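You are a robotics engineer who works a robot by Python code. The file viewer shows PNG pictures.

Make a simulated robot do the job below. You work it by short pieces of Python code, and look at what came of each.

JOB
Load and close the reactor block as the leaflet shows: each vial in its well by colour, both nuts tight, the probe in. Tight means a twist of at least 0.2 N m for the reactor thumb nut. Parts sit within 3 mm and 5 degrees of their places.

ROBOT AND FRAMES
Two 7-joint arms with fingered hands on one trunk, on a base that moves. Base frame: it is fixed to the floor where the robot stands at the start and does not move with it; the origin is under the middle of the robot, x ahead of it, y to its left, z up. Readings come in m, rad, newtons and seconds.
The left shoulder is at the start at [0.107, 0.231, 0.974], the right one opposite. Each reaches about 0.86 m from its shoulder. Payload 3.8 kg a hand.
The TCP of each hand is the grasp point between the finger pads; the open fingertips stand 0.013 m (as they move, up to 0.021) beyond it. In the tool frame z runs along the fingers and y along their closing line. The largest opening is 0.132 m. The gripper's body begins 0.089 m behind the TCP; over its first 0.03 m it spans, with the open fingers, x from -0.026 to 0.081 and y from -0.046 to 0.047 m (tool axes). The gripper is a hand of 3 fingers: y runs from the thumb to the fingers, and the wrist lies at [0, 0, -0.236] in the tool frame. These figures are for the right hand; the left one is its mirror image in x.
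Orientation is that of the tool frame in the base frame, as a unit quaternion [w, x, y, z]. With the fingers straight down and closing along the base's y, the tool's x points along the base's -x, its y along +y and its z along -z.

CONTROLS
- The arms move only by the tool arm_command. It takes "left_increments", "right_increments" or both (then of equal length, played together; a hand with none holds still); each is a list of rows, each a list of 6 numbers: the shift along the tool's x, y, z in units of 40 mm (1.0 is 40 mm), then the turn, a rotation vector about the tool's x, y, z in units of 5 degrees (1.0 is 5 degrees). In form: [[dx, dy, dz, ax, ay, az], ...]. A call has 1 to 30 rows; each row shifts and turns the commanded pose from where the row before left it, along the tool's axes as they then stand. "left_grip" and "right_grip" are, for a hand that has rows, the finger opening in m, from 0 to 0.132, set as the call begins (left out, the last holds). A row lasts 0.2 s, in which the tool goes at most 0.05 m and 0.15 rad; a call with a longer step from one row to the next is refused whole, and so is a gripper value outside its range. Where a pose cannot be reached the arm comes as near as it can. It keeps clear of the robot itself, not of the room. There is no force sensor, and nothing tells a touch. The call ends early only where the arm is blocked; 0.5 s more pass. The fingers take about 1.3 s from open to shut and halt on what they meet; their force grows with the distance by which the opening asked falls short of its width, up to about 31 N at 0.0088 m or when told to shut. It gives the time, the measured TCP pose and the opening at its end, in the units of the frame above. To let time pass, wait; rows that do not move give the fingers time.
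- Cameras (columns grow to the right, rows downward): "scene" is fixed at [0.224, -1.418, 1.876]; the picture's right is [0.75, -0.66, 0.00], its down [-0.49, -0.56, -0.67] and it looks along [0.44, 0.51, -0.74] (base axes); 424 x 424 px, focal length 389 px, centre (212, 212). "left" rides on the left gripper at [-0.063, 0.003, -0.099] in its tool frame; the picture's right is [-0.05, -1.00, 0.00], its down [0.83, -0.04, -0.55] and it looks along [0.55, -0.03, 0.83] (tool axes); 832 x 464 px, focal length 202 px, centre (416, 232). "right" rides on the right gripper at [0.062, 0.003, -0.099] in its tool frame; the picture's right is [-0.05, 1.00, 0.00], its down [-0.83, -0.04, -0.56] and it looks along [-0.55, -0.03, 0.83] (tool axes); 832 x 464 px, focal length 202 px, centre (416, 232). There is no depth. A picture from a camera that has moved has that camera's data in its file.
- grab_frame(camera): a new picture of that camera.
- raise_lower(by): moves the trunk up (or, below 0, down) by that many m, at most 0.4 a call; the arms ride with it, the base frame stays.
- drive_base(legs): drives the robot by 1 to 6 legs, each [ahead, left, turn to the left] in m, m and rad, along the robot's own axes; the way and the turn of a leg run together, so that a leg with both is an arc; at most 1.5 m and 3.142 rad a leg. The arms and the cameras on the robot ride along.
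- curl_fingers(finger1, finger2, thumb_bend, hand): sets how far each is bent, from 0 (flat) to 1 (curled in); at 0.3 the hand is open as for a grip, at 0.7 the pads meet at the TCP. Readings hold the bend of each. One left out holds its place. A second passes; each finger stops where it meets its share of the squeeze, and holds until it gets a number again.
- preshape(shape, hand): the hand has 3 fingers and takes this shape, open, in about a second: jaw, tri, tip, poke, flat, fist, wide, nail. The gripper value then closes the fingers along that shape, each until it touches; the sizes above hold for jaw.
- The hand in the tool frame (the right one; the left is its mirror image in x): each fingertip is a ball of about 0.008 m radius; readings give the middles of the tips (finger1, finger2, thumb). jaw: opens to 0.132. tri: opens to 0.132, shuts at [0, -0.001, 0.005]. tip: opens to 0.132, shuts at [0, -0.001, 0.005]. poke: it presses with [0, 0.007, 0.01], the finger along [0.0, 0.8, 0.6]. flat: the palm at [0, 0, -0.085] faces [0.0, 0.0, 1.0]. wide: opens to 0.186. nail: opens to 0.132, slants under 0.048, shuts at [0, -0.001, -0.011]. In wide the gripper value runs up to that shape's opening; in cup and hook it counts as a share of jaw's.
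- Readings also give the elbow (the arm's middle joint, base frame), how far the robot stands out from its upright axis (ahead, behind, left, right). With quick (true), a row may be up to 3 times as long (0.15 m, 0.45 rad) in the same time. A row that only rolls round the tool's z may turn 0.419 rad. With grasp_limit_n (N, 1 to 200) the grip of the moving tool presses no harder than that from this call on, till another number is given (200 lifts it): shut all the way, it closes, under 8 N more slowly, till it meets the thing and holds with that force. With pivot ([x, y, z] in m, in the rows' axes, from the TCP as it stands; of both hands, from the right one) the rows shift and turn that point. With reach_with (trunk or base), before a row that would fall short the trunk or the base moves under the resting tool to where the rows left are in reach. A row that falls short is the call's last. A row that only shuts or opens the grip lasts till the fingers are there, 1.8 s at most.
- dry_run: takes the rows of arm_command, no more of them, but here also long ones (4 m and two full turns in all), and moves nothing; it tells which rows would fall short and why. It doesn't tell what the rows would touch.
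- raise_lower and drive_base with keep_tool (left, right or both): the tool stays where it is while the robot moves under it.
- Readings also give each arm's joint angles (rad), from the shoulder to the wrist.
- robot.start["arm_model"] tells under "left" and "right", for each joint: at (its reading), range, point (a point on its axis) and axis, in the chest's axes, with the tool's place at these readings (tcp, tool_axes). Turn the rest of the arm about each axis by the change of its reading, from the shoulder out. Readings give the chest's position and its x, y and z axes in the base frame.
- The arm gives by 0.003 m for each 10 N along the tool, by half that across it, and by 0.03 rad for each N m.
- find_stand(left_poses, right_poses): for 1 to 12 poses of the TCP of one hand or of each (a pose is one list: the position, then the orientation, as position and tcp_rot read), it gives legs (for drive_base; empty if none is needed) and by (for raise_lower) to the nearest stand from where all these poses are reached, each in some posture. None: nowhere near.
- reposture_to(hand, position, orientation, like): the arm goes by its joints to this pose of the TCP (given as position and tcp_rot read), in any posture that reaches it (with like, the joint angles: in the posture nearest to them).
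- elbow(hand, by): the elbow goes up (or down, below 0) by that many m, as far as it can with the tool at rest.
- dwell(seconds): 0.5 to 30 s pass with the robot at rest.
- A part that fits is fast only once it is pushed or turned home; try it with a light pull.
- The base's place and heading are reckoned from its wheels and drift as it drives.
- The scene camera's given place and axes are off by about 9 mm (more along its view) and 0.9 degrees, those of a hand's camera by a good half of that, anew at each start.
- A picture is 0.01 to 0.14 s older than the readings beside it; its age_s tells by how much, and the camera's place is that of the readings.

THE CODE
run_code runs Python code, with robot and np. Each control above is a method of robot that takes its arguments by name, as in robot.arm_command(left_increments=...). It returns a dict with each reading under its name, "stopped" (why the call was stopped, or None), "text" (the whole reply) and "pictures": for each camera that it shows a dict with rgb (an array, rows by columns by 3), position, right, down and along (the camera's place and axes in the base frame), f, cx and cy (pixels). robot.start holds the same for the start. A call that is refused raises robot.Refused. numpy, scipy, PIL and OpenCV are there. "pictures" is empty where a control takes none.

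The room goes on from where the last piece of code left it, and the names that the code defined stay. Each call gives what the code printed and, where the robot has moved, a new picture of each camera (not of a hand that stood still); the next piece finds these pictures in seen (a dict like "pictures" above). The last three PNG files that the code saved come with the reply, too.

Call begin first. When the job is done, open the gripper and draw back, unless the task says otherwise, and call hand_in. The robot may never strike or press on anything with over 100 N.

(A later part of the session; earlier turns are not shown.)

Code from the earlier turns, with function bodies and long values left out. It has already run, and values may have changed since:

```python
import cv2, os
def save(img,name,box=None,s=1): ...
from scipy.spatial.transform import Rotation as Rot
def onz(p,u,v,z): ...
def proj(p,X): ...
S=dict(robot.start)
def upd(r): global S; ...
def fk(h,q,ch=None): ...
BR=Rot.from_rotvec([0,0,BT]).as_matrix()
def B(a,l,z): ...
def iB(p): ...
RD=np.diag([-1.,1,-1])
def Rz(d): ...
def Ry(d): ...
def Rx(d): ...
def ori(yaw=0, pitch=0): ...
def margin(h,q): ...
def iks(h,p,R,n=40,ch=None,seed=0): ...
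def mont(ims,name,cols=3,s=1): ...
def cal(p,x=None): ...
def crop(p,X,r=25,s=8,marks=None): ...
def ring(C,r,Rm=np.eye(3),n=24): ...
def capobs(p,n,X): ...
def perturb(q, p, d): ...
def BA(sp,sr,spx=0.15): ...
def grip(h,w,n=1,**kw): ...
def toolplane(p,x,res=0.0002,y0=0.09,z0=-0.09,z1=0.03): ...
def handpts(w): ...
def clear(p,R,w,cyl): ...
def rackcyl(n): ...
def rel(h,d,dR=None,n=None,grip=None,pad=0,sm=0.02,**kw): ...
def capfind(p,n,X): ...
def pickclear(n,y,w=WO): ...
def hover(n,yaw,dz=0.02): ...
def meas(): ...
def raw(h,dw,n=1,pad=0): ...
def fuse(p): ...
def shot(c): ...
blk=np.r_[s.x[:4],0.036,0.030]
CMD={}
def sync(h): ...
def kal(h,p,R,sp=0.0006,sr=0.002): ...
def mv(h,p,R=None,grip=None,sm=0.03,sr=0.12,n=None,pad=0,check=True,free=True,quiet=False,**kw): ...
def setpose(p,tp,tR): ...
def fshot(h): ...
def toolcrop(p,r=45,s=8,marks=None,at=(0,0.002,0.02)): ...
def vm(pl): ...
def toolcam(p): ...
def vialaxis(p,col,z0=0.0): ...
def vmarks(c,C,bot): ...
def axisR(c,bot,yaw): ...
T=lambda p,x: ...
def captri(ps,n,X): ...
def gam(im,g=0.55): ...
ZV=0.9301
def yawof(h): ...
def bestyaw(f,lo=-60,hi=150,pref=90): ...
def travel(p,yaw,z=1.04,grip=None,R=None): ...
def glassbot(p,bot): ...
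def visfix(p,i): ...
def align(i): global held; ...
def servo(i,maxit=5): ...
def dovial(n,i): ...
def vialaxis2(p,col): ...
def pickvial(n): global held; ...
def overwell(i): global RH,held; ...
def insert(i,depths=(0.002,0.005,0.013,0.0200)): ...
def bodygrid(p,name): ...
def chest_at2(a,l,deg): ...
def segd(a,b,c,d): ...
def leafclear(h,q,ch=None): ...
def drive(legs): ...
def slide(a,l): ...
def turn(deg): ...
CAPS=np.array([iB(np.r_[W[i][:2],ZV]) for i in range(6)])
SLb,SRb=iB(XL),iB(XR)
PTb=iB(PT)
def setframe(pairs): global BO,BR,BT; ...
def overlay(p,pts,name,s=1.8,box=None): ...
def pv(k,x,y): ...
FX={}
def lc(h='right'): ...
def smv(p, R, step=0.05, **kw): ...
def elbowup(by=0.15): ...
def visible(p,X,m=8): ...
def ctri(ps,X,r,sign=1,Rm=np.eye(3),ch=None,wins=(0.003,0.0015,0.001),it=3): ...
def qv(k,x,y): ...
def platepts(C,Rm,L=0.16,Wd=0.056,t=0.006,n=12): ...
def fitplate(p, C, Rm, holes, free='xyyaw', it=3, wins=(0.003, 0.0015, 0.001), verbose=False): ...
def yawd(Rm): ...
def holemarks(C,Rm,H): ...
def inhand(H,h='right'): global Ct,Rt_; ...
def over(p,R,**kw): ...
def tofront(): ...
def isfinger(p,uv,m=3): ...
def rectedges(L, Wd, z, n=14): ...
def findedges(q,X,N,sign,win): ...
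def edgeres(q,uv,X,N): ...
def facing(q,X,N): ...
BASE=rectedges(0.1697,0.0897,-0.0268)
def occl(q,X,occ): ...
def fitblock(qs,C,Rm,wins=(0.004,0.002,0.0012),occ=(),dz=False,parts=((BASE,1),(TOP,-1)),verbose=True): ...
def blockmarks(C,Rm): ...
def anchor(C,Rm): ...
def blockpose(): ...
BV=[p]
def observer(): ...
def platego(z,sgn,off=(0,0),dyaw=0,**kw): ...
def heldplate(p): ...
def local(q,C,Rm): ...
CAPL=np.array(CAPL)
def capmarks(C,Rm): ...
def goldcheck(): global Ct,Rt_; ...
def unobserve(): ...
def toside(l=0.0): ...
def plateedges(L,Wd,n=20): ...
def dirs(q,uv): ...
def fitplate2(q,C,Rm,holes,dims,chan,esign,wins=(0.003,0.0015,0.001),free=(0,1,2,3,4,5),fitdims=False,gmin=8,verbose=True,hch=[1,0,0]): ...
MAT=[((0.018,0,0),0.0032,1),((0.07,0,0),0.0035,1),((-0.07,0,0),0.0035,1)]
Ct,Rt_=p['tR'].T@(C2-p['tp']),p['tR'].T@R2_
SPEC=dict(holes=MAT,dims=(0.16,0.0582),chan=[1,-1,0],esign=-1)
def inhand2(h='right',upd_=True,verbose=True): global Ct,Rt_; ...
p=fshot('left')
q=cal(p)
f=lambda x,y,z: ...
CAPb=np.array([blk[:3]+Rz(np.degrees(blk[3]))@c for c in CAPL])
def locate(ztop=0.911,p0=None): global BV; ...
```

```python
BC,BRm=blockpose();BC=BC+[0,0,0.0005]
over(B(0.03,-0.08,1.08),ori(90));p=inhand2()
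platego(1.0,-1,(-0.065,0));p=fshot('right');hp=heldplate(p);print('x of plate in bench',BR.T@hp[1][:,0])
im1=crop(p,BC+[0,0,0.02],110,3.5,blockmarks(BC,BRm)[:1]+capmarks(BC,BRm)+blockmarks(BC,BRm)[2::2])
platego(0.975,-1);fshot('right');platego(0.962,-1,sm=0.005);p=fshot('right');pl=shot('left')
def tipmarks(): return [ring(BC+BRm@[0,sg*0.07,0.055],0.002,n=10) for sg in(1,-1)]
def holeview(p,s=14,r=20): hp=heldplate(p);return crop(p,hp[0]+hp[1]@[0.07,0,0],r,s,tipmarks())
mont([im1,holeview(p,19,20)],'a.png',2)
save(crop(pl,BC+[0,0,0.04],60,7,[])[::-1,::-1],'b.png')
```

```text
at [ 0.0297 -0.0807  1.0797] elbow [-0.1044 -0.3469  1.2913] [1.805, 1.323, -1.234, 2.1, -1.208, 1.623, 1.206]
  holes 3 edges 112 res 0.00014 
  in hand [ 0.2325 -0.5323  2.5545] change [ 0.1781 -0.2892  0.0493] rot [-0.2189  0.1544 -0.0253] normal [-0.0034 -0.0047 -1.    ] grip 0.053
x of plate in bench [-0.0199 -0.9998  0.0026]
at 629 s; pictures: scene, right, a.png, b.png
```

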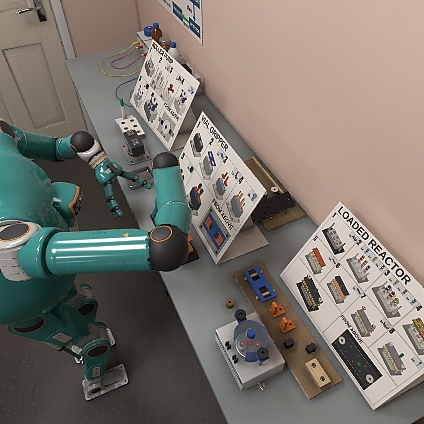

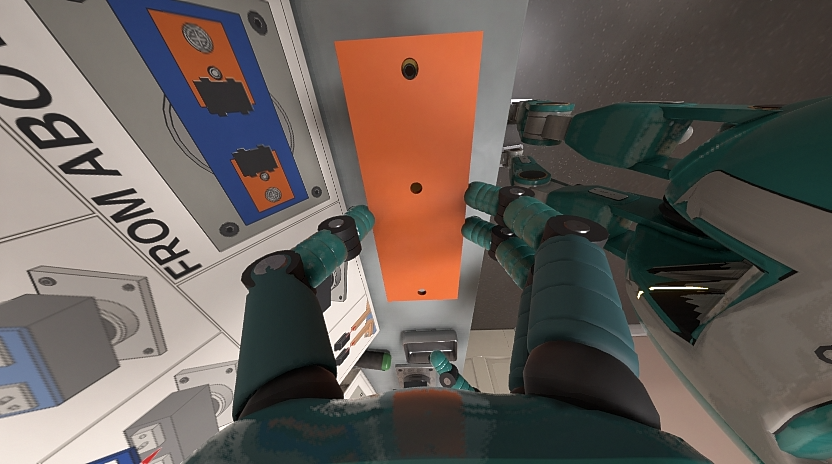

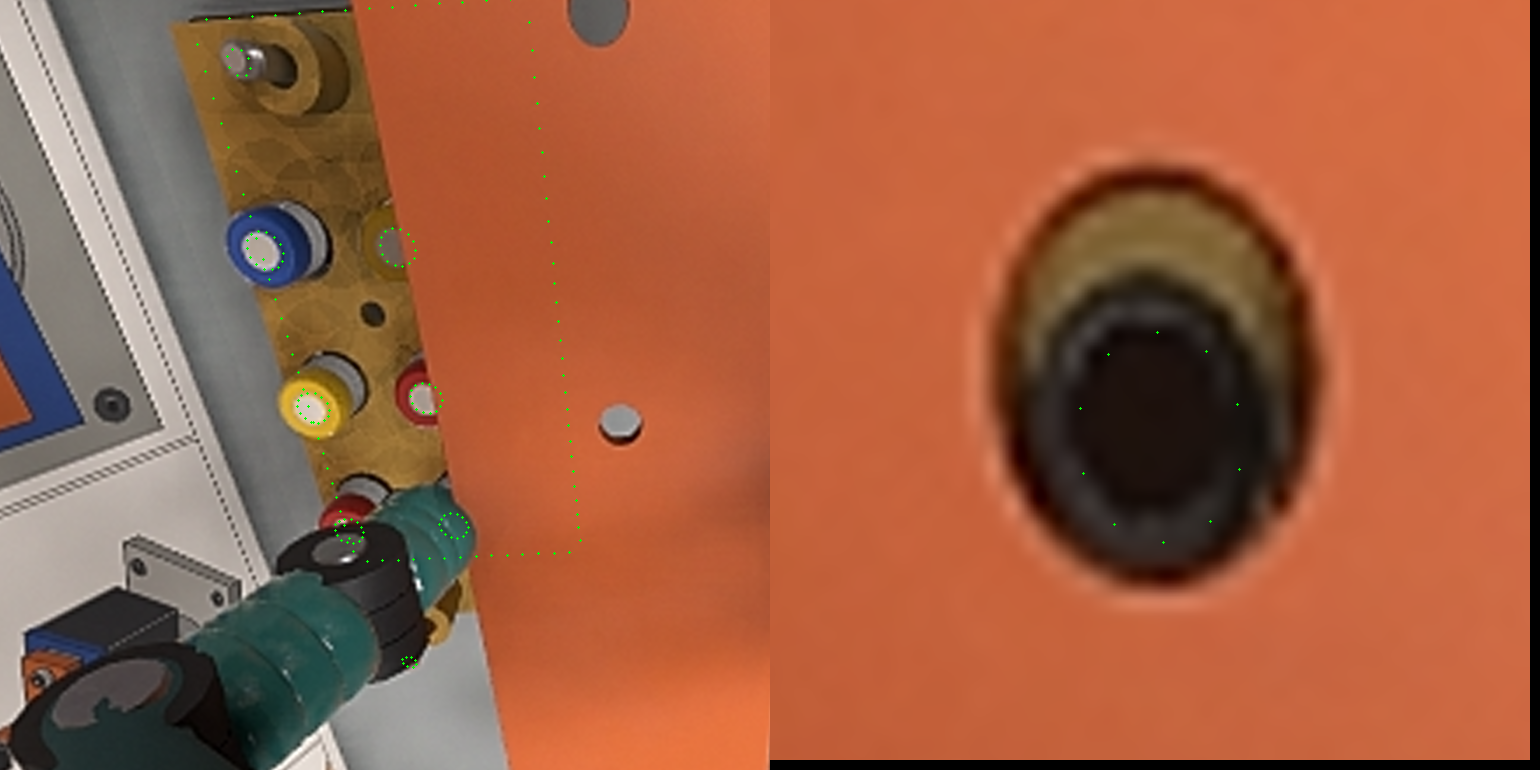

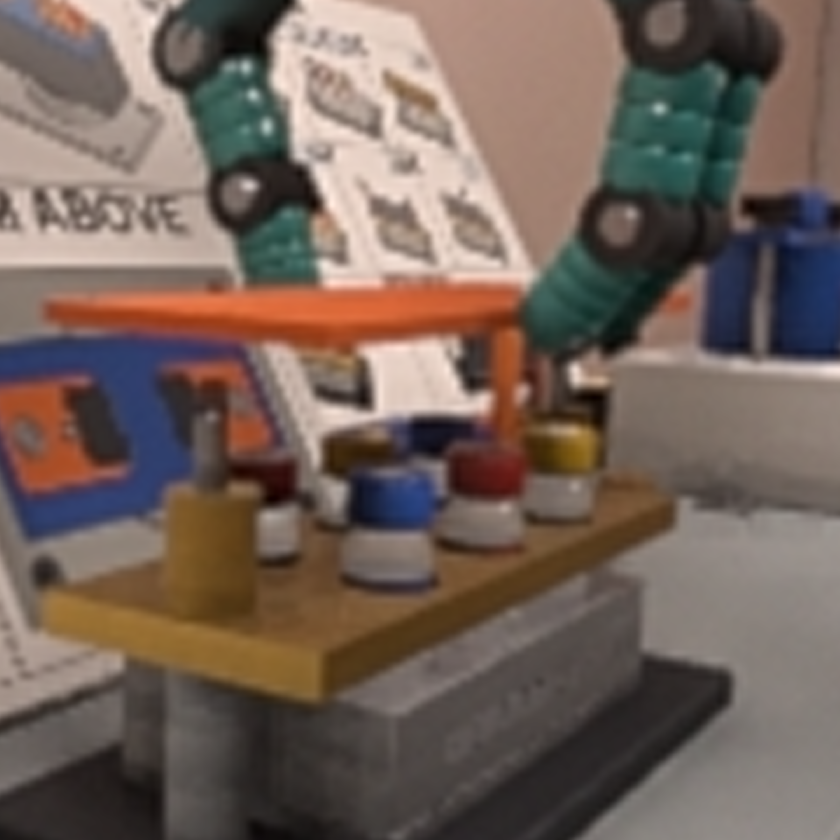

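```python
BC=BC+BR@[0.0003,-0.0003,0];ims=[]
def stepdown(zs,sgn=-1,tl=0.6):
    ims=[]
    for z in zs:
        platego(z,sgn,sm=0.003,free=False);p=shot('right');er=BR.T@(p['tp']-CMD['right'][0]);setpose(p,*CMD['right'])
        C1,R1_=fitplate2(toolcam(p),Ct,Rt_,verbose=False,**SPEC);tilt=np.degrees(Rot.from_matrix(R1_@Rt_.T).as_rotvec())
        print(z,'read err',er*1000,'moved',(C1-Ct)*1000,'tilt',tilt);ims.append(holeview(p,9,20))
        if np.linalg.norm(tilt)>tl or er[2]>0.0022: print('contact');break
    return ims
ims=stepdown((0.958,0.9555,0.953,0.950,0.946))
mont(ims,'a.png',5,0.9);pl=shot('left');save(crop(pl,BC+[0,0,0.04],60,7,[])[::-1,::-1],'b.png')
```

```text
0.958 read err [ 0.141  -0.5024  1.4911] moved [-0.0163  0.0542  0.0447] tilt [ 0.557  -0.0082  0.0483]
0.9555 read err [-0.6983 -0.1342  0.4339] moved [-0.0072  0.0456  0.0447] tilt [ 0.5409 -0.0062  0.0408]
0.953 read err [ 0.6656 -0.3608  0.8337] moved [-0.0204  0.0598  0.0683] tilt [ 0.5508 -0.0345  0.01  ]
0.95 read err [ 0.9756 -1.1508 -0.0159] moved [-0.0173  0.005  -0.0406] tilt [ 0.3781 -0.06    0.0328]
0.946 read err [ 0.0214 -1.1338  0.7408] moved [-0.0709 -0.0123 -0.0902] tilt [ 0.3697 -0.0079  0.0326]
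at 632 s; pictures: scene, right, a.png, b.png
```

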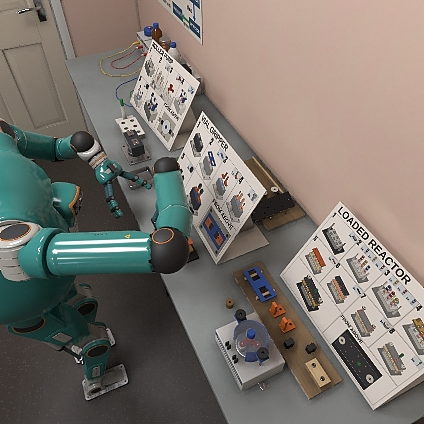

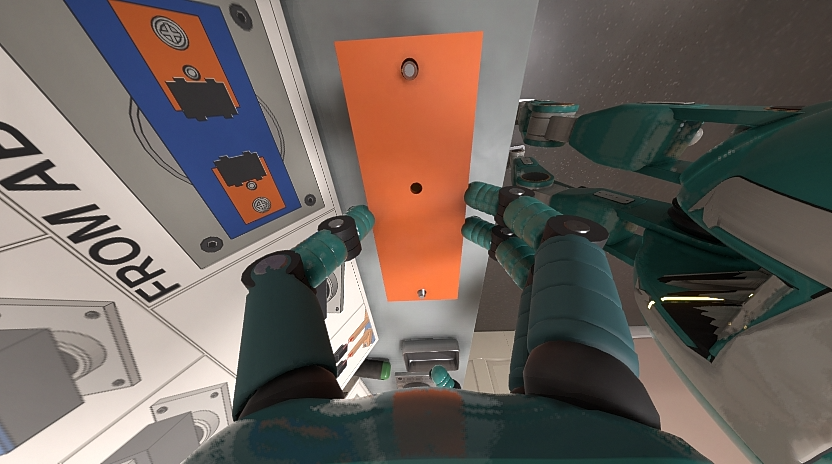

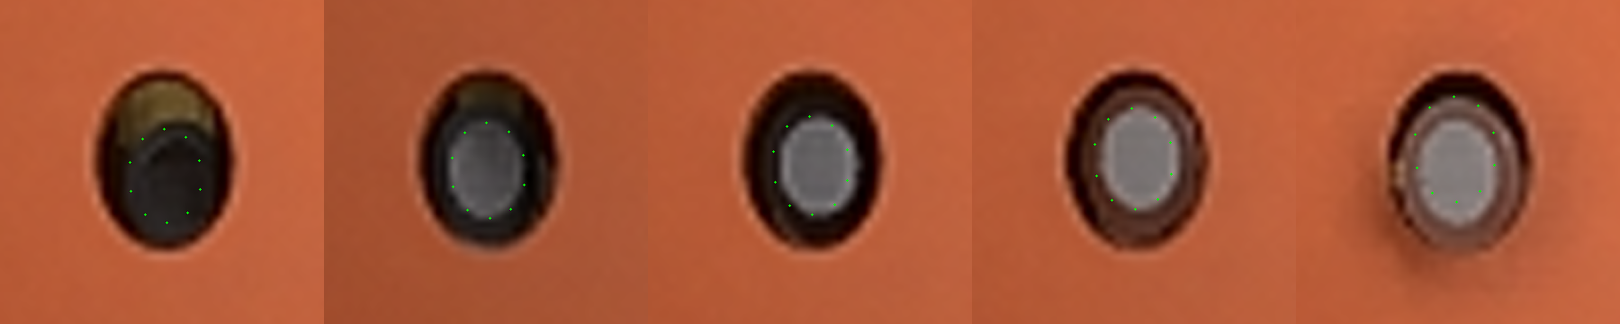

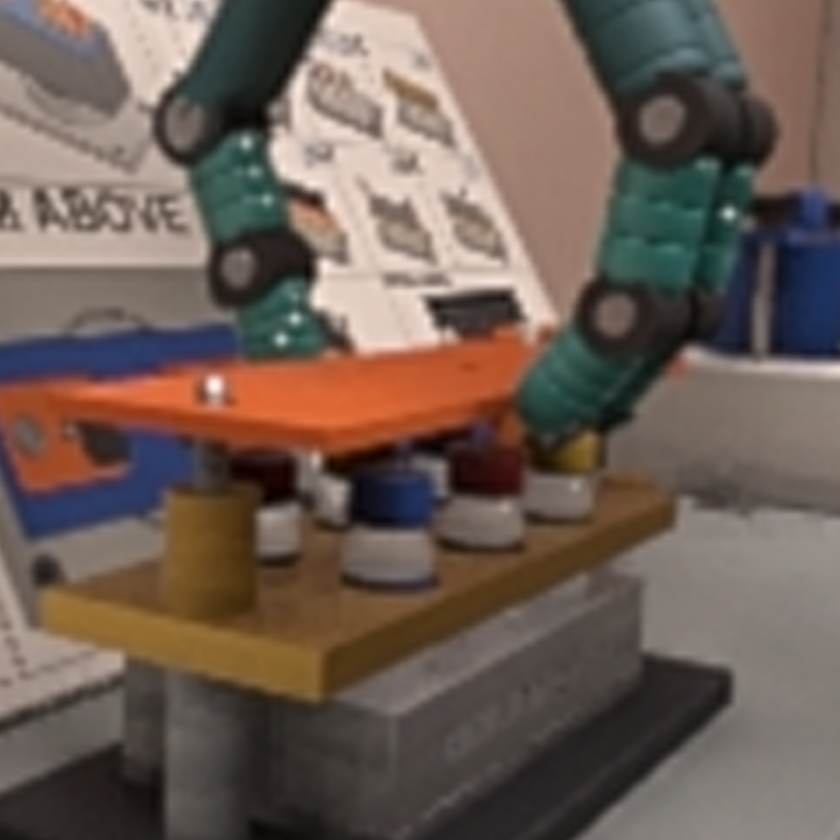

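```python
p=inhand2()
ims=stepdown((0.941,0.938,0.936,0.9345))
pl=shot('left');save(crop(pl,BC+[0,0,0.04],60,7,[])[::-1,::-1],'b.png')
```

```text
holes 3 edges 112 res 0.00017 
  in hand [ 0.1622 -0.5324  2.5103] change [-0.0703 -0.0001 -0.0442] rot [ 0.3193 -0.0568  0.0423] normal [-0.0024  0.0008 -1.    ] grip 0.0533
0.941 read err [-0.4125 -0.4878  0.4843] moved [-0.0429  0.0506  0.0358] tilt [ 0.2837  0.1697 -0.0138]
0.938 read err [ 0.076  -0.4739  0.2715] moved [-0.0192  0.0475  0.0958] tilt [ 0.1022 -0.225   0.014 ]
0.936 read err [-0.5168 -0.7948  0.4871] moved [-0.01    0.048  -0.0052] tilt [0.4444 0.174  0.0212]
0.9345 read err [-0.5655 -1.026   1.4793] moved [ 0.0502  0.0129 -0.371 ] tilt [ 0.5478 -0.1856  0.0034]
at 634 s; pictures: scene, right, b.png
```

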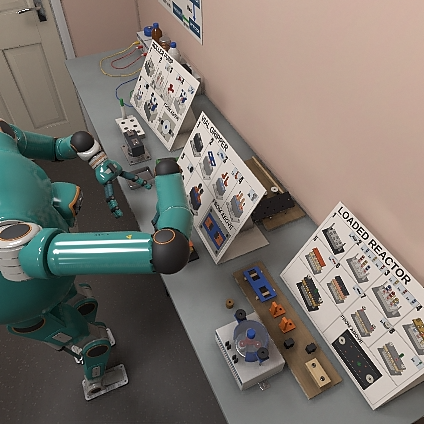

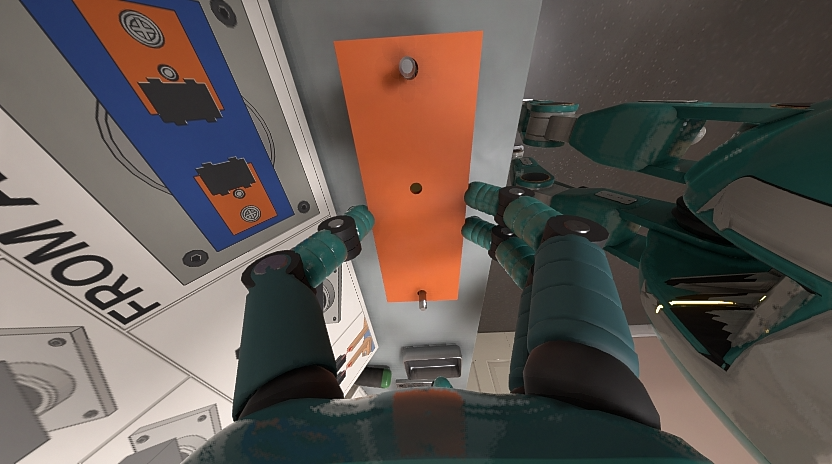

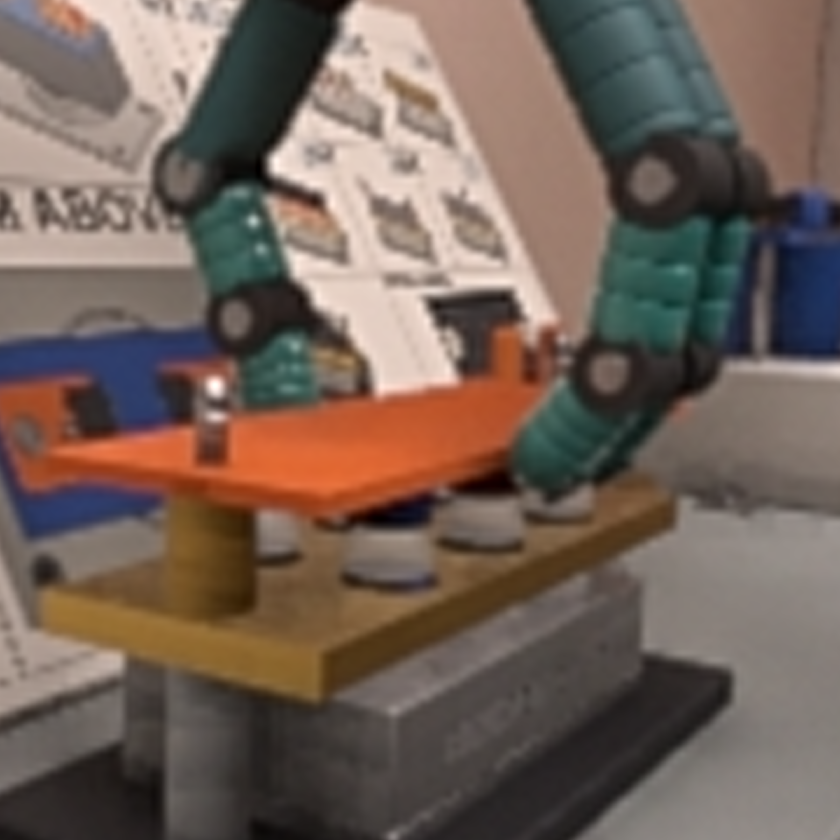

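```python
platego(0.9355,-1,free=False);grip('right',0.072,n=3)
mv('right',CMD['right'][0]+[0,0,0.06],sm=0.015);p=fshot('right');pl=shot('left')
C2,R2_=fitplate2(cal(p),np.r_[BC[:2],0.936],BRm@Rz(-90),MAT[:1],(0.16,0.0582),[1,-1,-0.0],-1);print(iB(C2),iB(BC),yawd(R2_),BR.T@R2_[:,2])
mont([crop(p,BC+[0,0,0.04],110,3.5,platepts(C2,R2_,0.16,0.058,0.0)[:2]),crop(pl,BC+[0,0,0.02],55,7,[])[::-1,::-1]],'a.png',2)
unobserve();toside(-0.08)
p=shot('right');overlay(p,[B(*SLb),B(*SRb),B(*PTb),B(0.1882,0.7026,0.8785)],'b.png',3.2,(100,80,600,260))
```

```text
holes 1 edges 118 res 0.00011 
[ 0.0765 -0.0099  0.9366] [ 0.0763 -0.0094  0.8961] -91.50737585755051 [-0.0014  0.0039  1.    ]
[-0.0196  0.5002  1.1872]
[-0.1826  0.6436  1.2788] [1.564, 1.592, -0.764, 2.112, -1.061, 1.894, 0.496]
 at [ 0.0302 -0.1202  1.1196] elbow [-0.1218 -0.3644  1.2796] [1.679, 1.391, -0.986, 2.04, -1.176, 1.799, -0.81]
 at [ 0.0107 -0.2493  1.1908] elbow [-0.2119 -0.4065  1.2995] [1.772, 1.705, -1.028, 1.862, -1.098, 1.951, 0.522]
elbows [-0.1867  0.6448  1.2814] [-0.2119 -0.4065  1.2995]
base [-0.3462 -0.0782  0.    ] 0.040625664749723144
base [-0.3406 -0.0805  0.    ] 71.03009648145873
at 658 s; pictures: scene, right, left, a.png, b.png
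```

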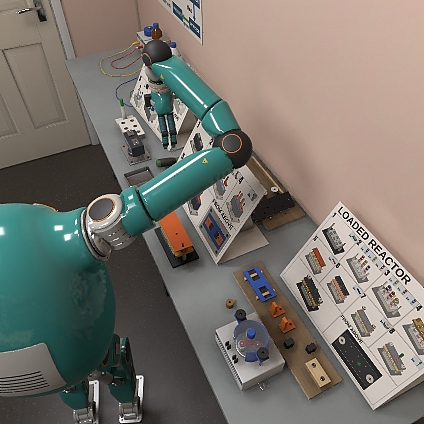

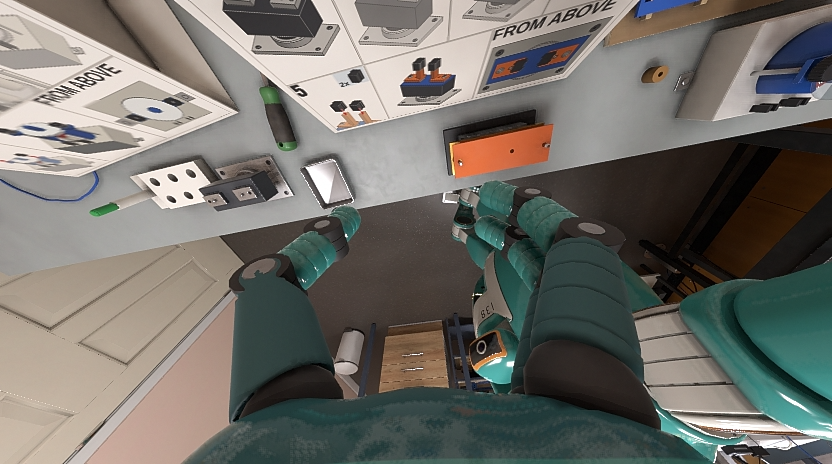

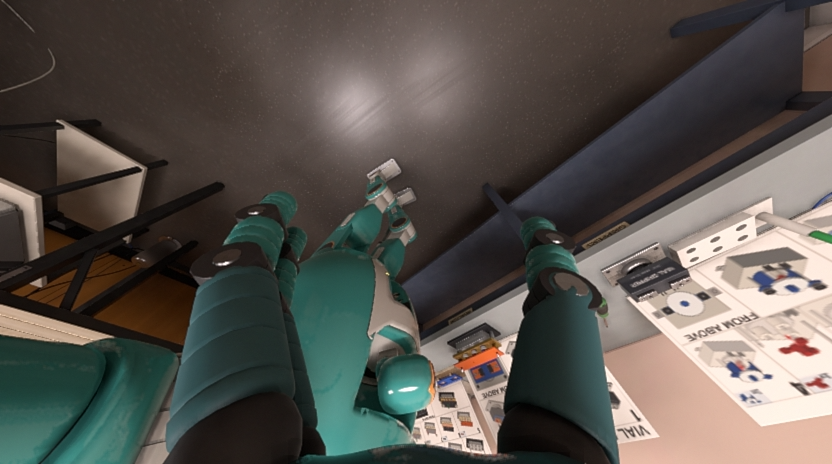

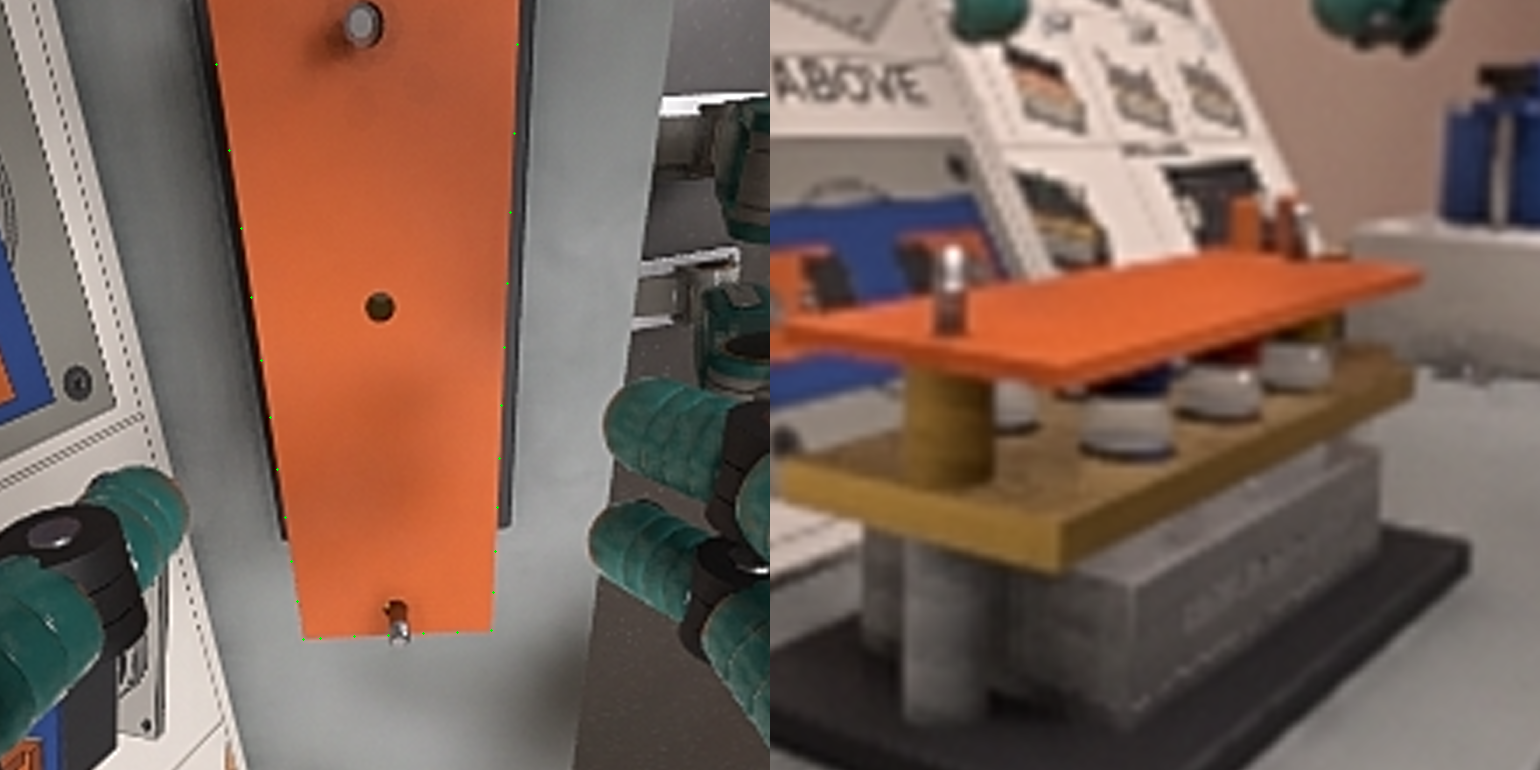

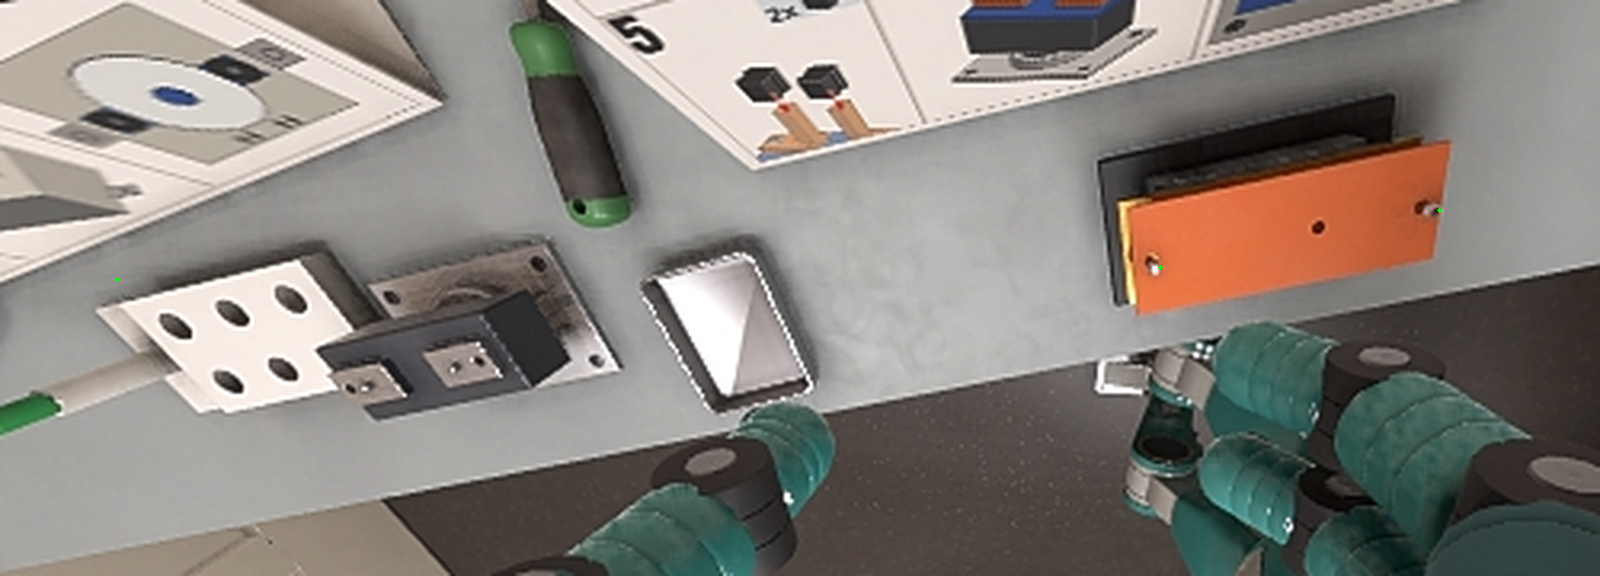

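```python
q=cal(p);f=lambda x,y,z:onz(q,100+x/3.2,80+y/3.2,z)
setframe([(SLb,f(1155,269,0.950)),(SRb,f(1436,210,0.950)),(PTb,onz(q,93,213,PTb[2])),(np.array([0.1882,0.7026,0]),f(122,306,0.8785))])
slide(-0.26,-0.06)
over(B(0.3,0.05,1.18),ori(90),grip=0.1);over(B(0.435,0.0,1.17),ori(5));print(lc())
smv(B(0.435,-0.02,1.04),ori(0));elbowup(0.08);p=fshot('right')
overlay(p,[B(*FX[n]) for n in('n_far','n_near')],'a.png',3,(200,0,650,260))
```

```text
frame shift [0.0013 0.0069 0.    ] deg 1.18 res 0.006368427316810088
base [-0.2588 -0.0577  0.    ] 69.9674431636917
 at [0.301  0.051  1.1801] elbow [ 0.2565 -0.218   1.3035] [1.637, 2.018, -1.049, 1.815, -1.138, 1.922, 1.504]
 at [0.4349 0.0005 1.1708] elbow [ 0.2608 -0.218   1.2984] [1.532, 2.011, -1.115, 1.353, -1.306, 1.915, 2.487]
0.130151137475266
 at [ 0.4351 -0.02    1.0394] leaf 0.124 [1.428, 2.126, -1.468, 1.587, -1.208, 1.454, 2.548]
 elbow [ 0.2168 -0.2008  1.3711] leaf 0.124 [0.316, 2.306, -0.764, 1.553, -0.754, 1.159, 2.334] tool moved [ 0.0006  0.0002 -0.0005]
at 673 s; pictures: scene, right, left, a.png
```

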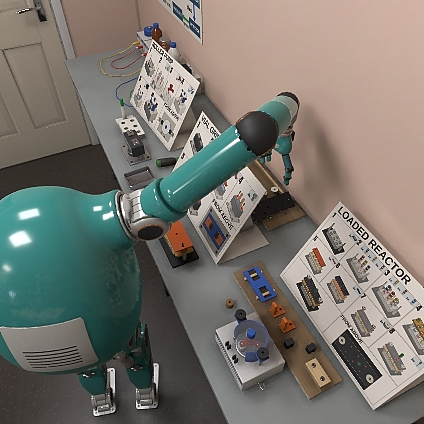

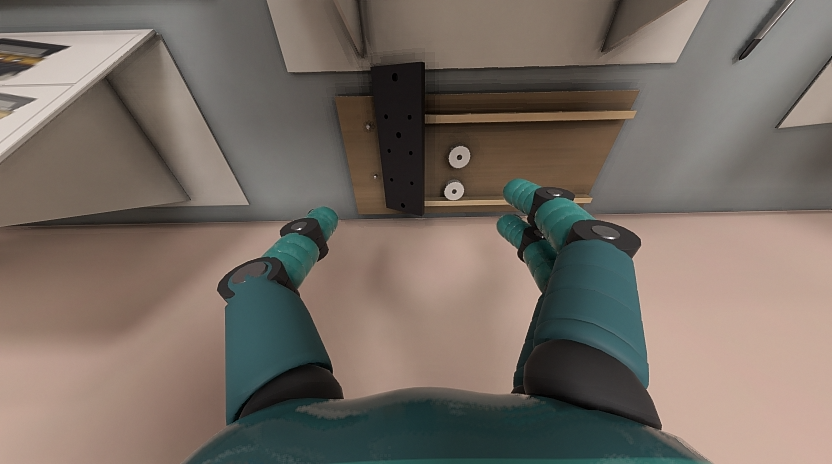

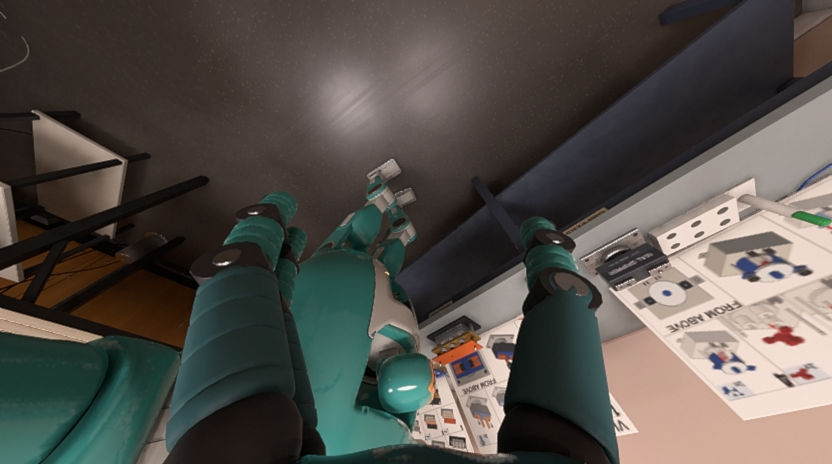

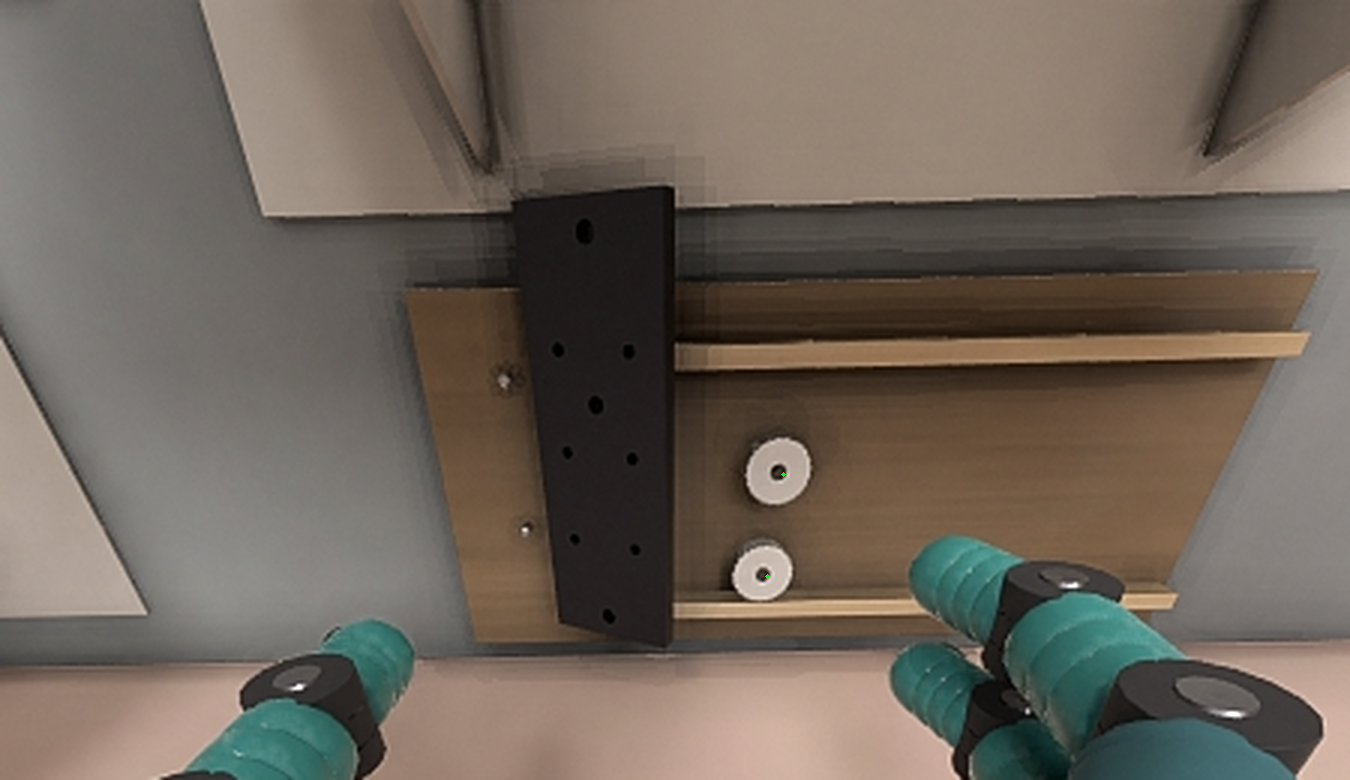

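```python
LID=[((0.018,0,0),0.0032,1),((0.07,0,0),0.0035,1),((-0.07,0,0),0.0035,1)]+[((x,y,0),0.0022,1) for x in(-0.036,0,0.036) for y in(-0.015,0.015)]
LC=B(0.429,-0.038,0.8925);LR=BR@Rz(-1.7)@Rx(29)@Rz(180)
smv(B(0.435,-0.03,0.975),ori(0));LVs=[fshot('right')]
LC,LR=fitplate(cal(LVs[0]),LC,LR,LID,'all',wins=(0.002,0.0015,0.001),verbose=True);print(iB(LC),BR.T@LR)
smv(B(0.435,0.03,0.96),ori(0));LVs.append(fshot('right'))
C2,R2_=fitplate(cal(LVs[1]),LC,LR,LID,'all',wins=(0.002,0.0015,0.001),verbose=True);print(iB(C2),BR.T@R2_)
mont([gam(crop(p,LC,125,3.3,platepts(c,r,0.16,0.058,0.008)+holemarks(c,r,LID)),0.6) for p,c,r in((LVs[0],LC,LR),(LVs[1],C2,R2_))],'a.png',2)
Rr=BR@Rz(-1.7)@Rx(23)@RD
for q in iks('right',B(0.429,-0.04,0.897),Rr,n=80):
    if q[5]>0 and q[4]<0 and margin('right',q).min()>0.1: print(np.round(q,2),'leaf %.3f'%leafclear('right',q),np.round(iB(fk('right',q)[2][3]),2))
```

```text
at [ 0.4345 -0.0304  0.9754] leaf 0.124 [0.271, 2.234, -0.829, 1.609, -0.791, 1.004, 2.346]
  holes 9 med res 0.00007
[ 0.4282 -0.0386  0.8939] [[-0.9997 -0.0226 -0.0136]
 [ 0.0263 -0.882  -0.4705]
 [-0.0014 -0.4707  0.8823]]
 at [0.4349 0.0299 0.9602] leaf 0.122 [0.182, 2.007, -0.466, 1.522, -1.075, 1.183, 2.59]
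  holes 9 med res 0.00009
[ 0.4283 -0.039   0.894 ] [[-0.9996 -0.0234 -0.014 ]
 [ 0.0273 -0.8823 -0.4699]
 [-0.0014 -0.4701  0.8826]]
[ 0.82  2.17 -1.62  1.7  -0.33  0.58  1.78] leaf 0.082 [ 0.24 -0.24  1.32]
[ 0.84  2.17 -1.64  1.7  -0.35  0.58  1.78] leaf 0.082 [ 0.24 -0.25  1.32]
[ 0.36  2.18 -1.28  1.69 -0.02  0.56  1.56] leaf 0.086 [ 0.24 -0.22  1.33]
[ 1.17  2.18 -1.88  1.69 -0.55  0.62  1.92] leaf 0.079 [ 0.24 -0.26  1.3 ]
[ 1.38  2.2  -2.02  1.69 -0.68  0.65  2.01] leaf 0.076 [ 0.23 -0.28  1.29]
[ 1.43  2.21 -2.05  1.68 -0.71  0.66  2.03] leaf 0.075 [ 0.23 -0.28  1.29]
[ 1.48  2.22 -2.08  1.68 -0.74  0.68  2.05] leaf 0.075 [ 0.23 -0.28  1.29]
[ 1.57  2.23 -2.14  1.68 -0.8   0.7   2.08] leaf 0.073 [ 0.23 -0.29  1.28]
[ 1.69  2.26 -2.21  1.67 -0.88  0.73  2.13] leaf 0.071 [ 0.23 -0.29  1.27]
[ 1.78  2.28 -2.25  1.67 -0.95  0.77  2.17] leaf 0.069 [ 0.23 -0.3   1.26]
[ 2.14  2.41 -2.38  1.65 -1.22  0.95  2.29] leaf 0.061 [ 0.22 -0.32  1.21]
at 676 s; pictures: scene, right, a.png
```

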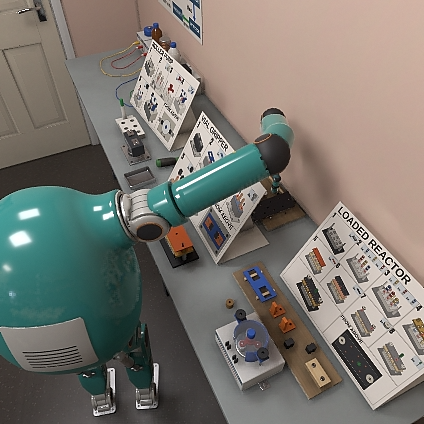

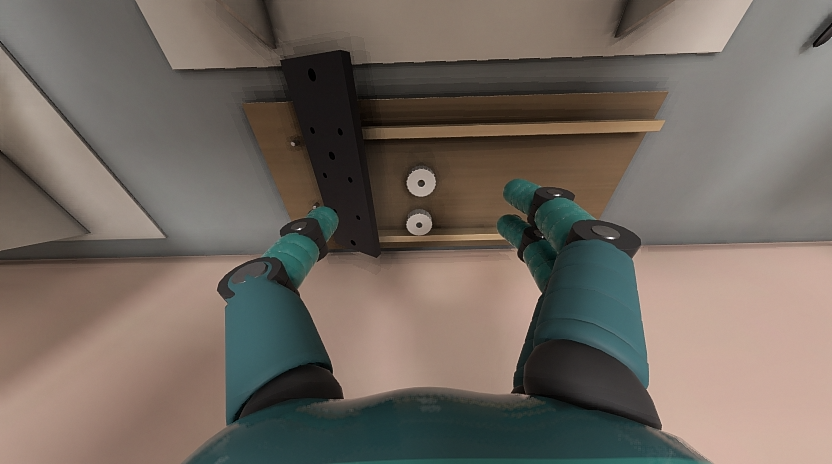

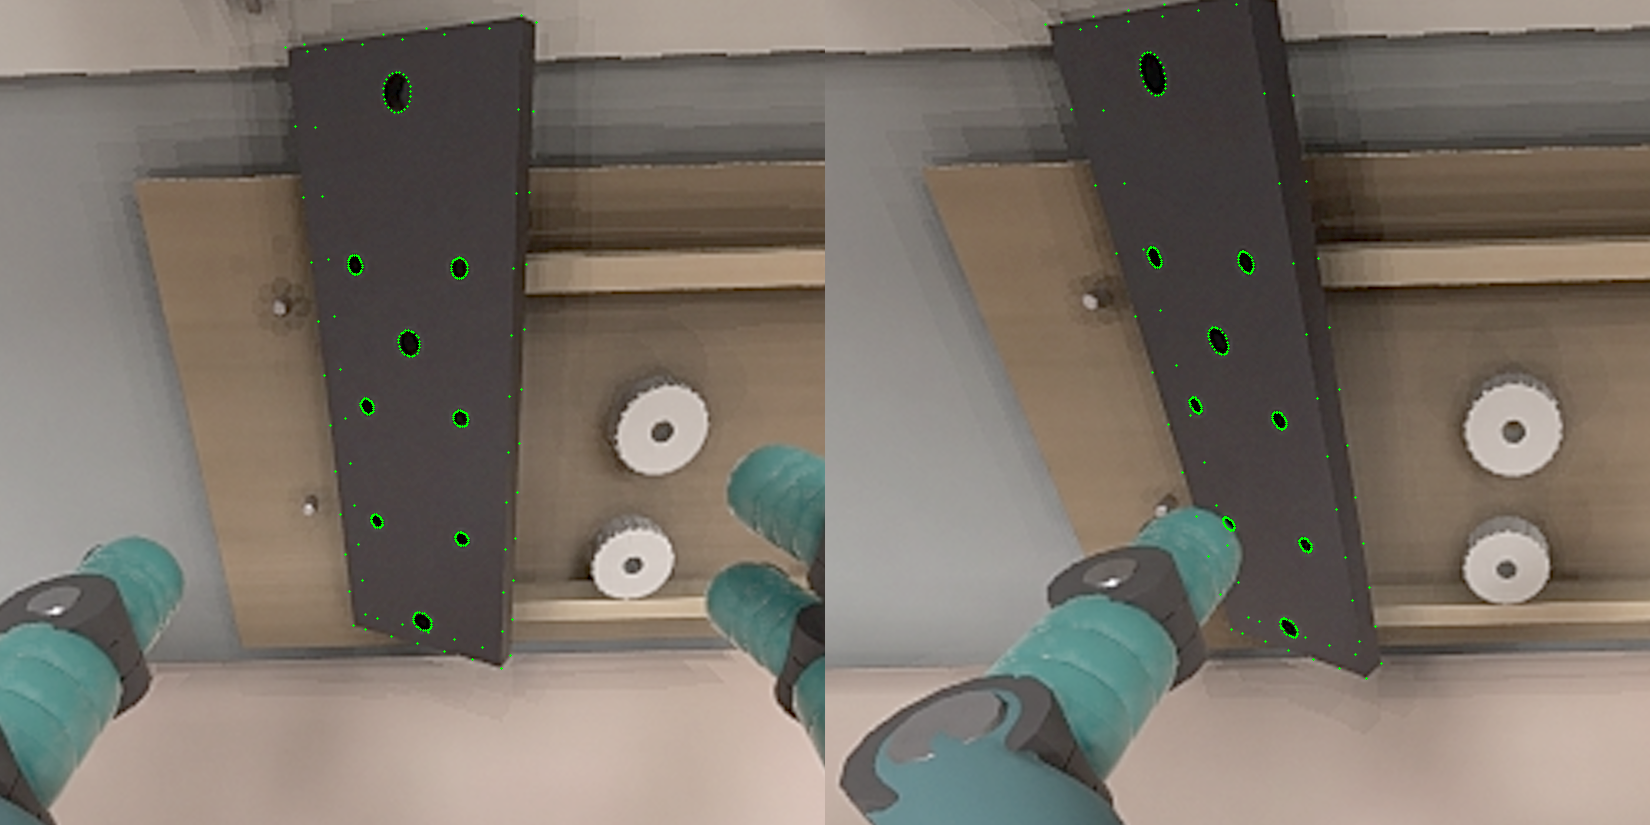

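```python
LC=(LC+C2)/2
def lidsearch(q,C,Rm,dx=0.003,dl=0.012,rolls=np.arange(-30,6,2.),dz=0.004,yaws=(-2,0,2)):
    g=cv2.GaussianBlur(q['rgb'].astype(np.float32).mean(2),(0,0),0.8);H=np.array([h[0] for h in LID],float);rad=np.array([h[1] for h in LID])
    offs=np.array([(0,0,0),(1,0,0),(-1,0,0),(0,1,0),(0,-1,0)],float)
    L=H[:,None,:]+offs[None]*(rad[:,None,None]+0.0018);best=(-1e9,)
    G=np.array([(x,y,z) for x in np.arange(-dx,dx+1e-6,0.0015) for y in np.arange(-dl,dl+1e-6,0.001) for z in np.arange(-dz,dz+1e-6,0.002)])@BR.T
    for r in rolls:
      for yw in yaws:
        R_=BR@Rz(yw)@Rx(r)@BR.T@Rm;X=C+G[:,None,None,:]+(L@R_.T)[None];uv=proj(q,X)
        I=g[np.clip(uv[...,1].astype(int),0,463),np.clip(uv[...,0].astype(int),0,831)]
        sc=np.clip((I[...,1:].min(-1)-I[...,0])/(I[...,1:].min(-1)+3),0,0.6).sum(1);k=sc.argmax()
        if sc[k]>best[0]: best=(sc[k],C+G[k],R_)
    return best
def lidfind(p,**kw):
    global LC,LR
    q=cal(p);s_,C,R_=lidsearch(q,LC,LR,**kw);LC,LR=fitplate(q,C,R_,LID,'all',wins=(0.002,0.0015,0.001))
    n=BR.T@LR[:,2];print('  lid',iB(LC),'roll %.1f'%np.degrees(np.arctan2(-n[1],n[2])),'yaw %.1f'%yawd(LR),'score %.1f'%s_)
    return gam(crop(p,LC,120,2.2,holemarks(LC,LR,LID)+platepts(LC,LR,0.16,0.058,0.008)[:2]),0.6)
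RP=BR@Rz(-1.5)@Rx(12)@RD
def Fgo(l,z,**kw): return mv('right',B(0.428,l,z)-RP@[0,0.0292,0.005],RP,**kw)
smv(B(0.43,-0.04,0.955),RP,grip=0.044)
if lc()<0.1: elbowup(0.08)
Fgo(-0.027,0.935);fshot('right');Fgo(-0.027,0.92,sm=0.008);p=fshot('right');print(lc(),S['right_fingertips'],S['right_joint angles'])
mont([lidfind(p,rolls=(-2,0,2),dl=0.003)],'a.png',1,1.6)
```

```text
at [ 0.4303 -0.0397  0.9551] leaf 0.121 [0.391, 2.281, -1.121, 1.691, -0.487, 0.749, 2.059]
0.10256982283288354 [[0.0126, 0.0302, 0.006], [-0.0119, 0.0295, 0.0055], [-0.0001, -0.0308, 0.0045]] [0.391, 2.232, -1.203, 1.707, -0.468, 0.66, 1.984]
  lid [ 0.4275 -0.0385  0.894 ] roll 27.9 yaw 178.3 score 4.6
at 680 s; pictures: scene, right, a.png
```

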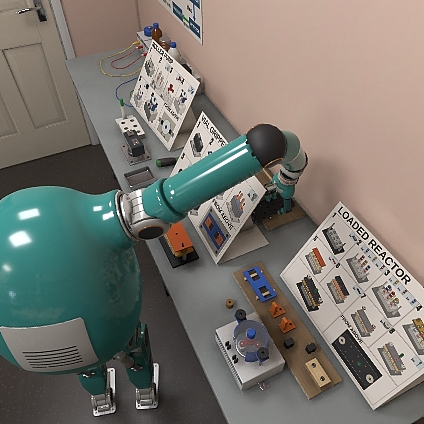

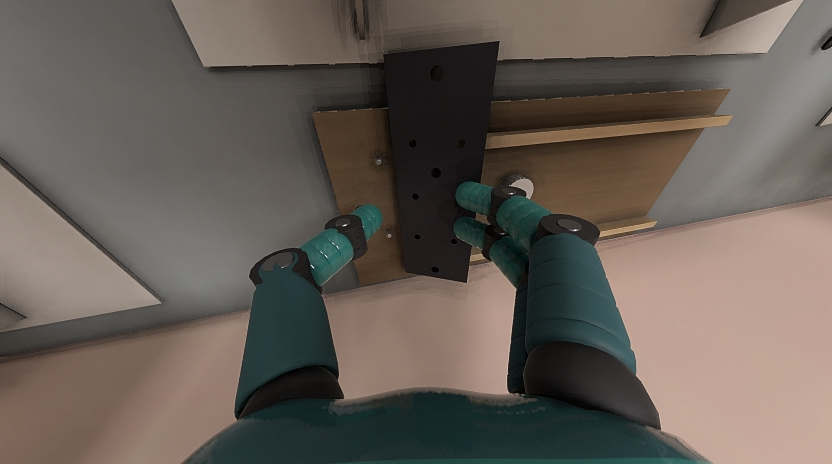

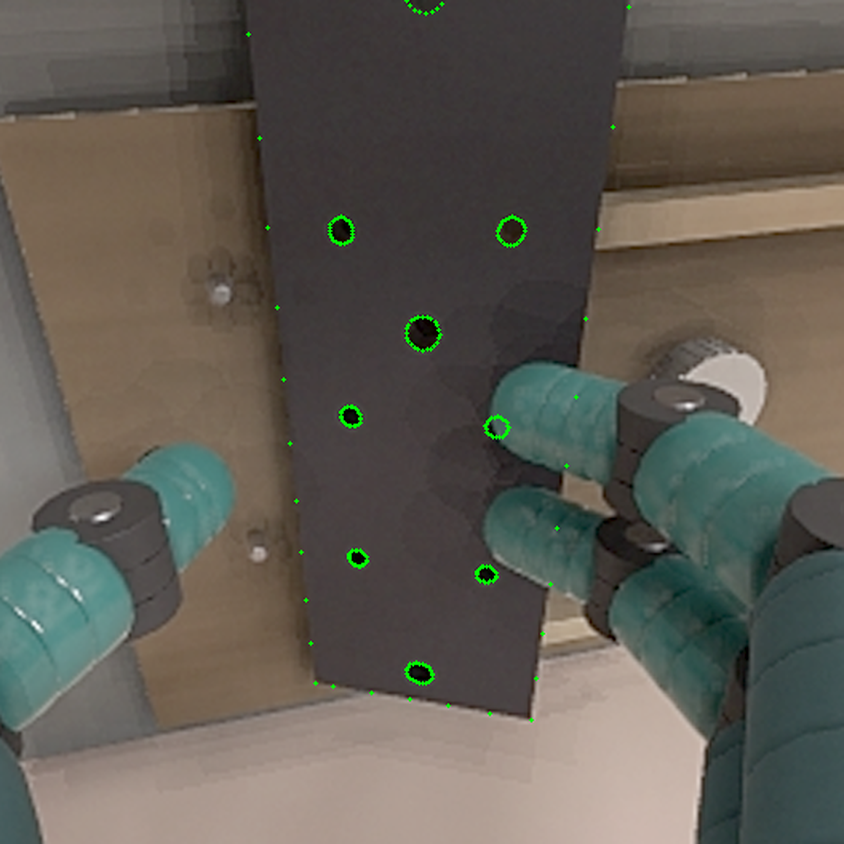

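```python
ims=[]
for l,z in((-0.025,0.912),(-0.0225,0.909),(-0.020,0.9065)):
    Fgo(l,z,sm=0.003,free=False);p=shot('right');print(l,z,'read',1000*BR.T@(p['tp']-CMD['right'][0]),'leaf %.3f'%lc());setpose(p,*CMD['right'])
    ims.append(lidfind(p,rolls=np.arange(-16,3,2.),dl=0.005))
mont(ims,'a.png',3)
```

```text
-0.025 0.912 read [-0.352  -0.1386 -0.6646] leaf 0.098
  lid [ 0.4283 -0.0386  0.894 ] roll 28.1 yaw 178.1 score 5.1
-0.0225 0.909 read [ 0.1771 -0.5071 -0.8989] leaf 0.096
  lid [ 0.4284 -0.0427  0.8921] roll 22.1 yaw 179.8 score 5.3
-0.02 0.9065 read [-0.8555  0.5093 -0.6727] leaf 0.095
  lid [ 0.428  -0.0422  0.8937] roll 11.8 yaw 179.9 score 5.3
at 682 s; pictures: scene, right, a.png
```

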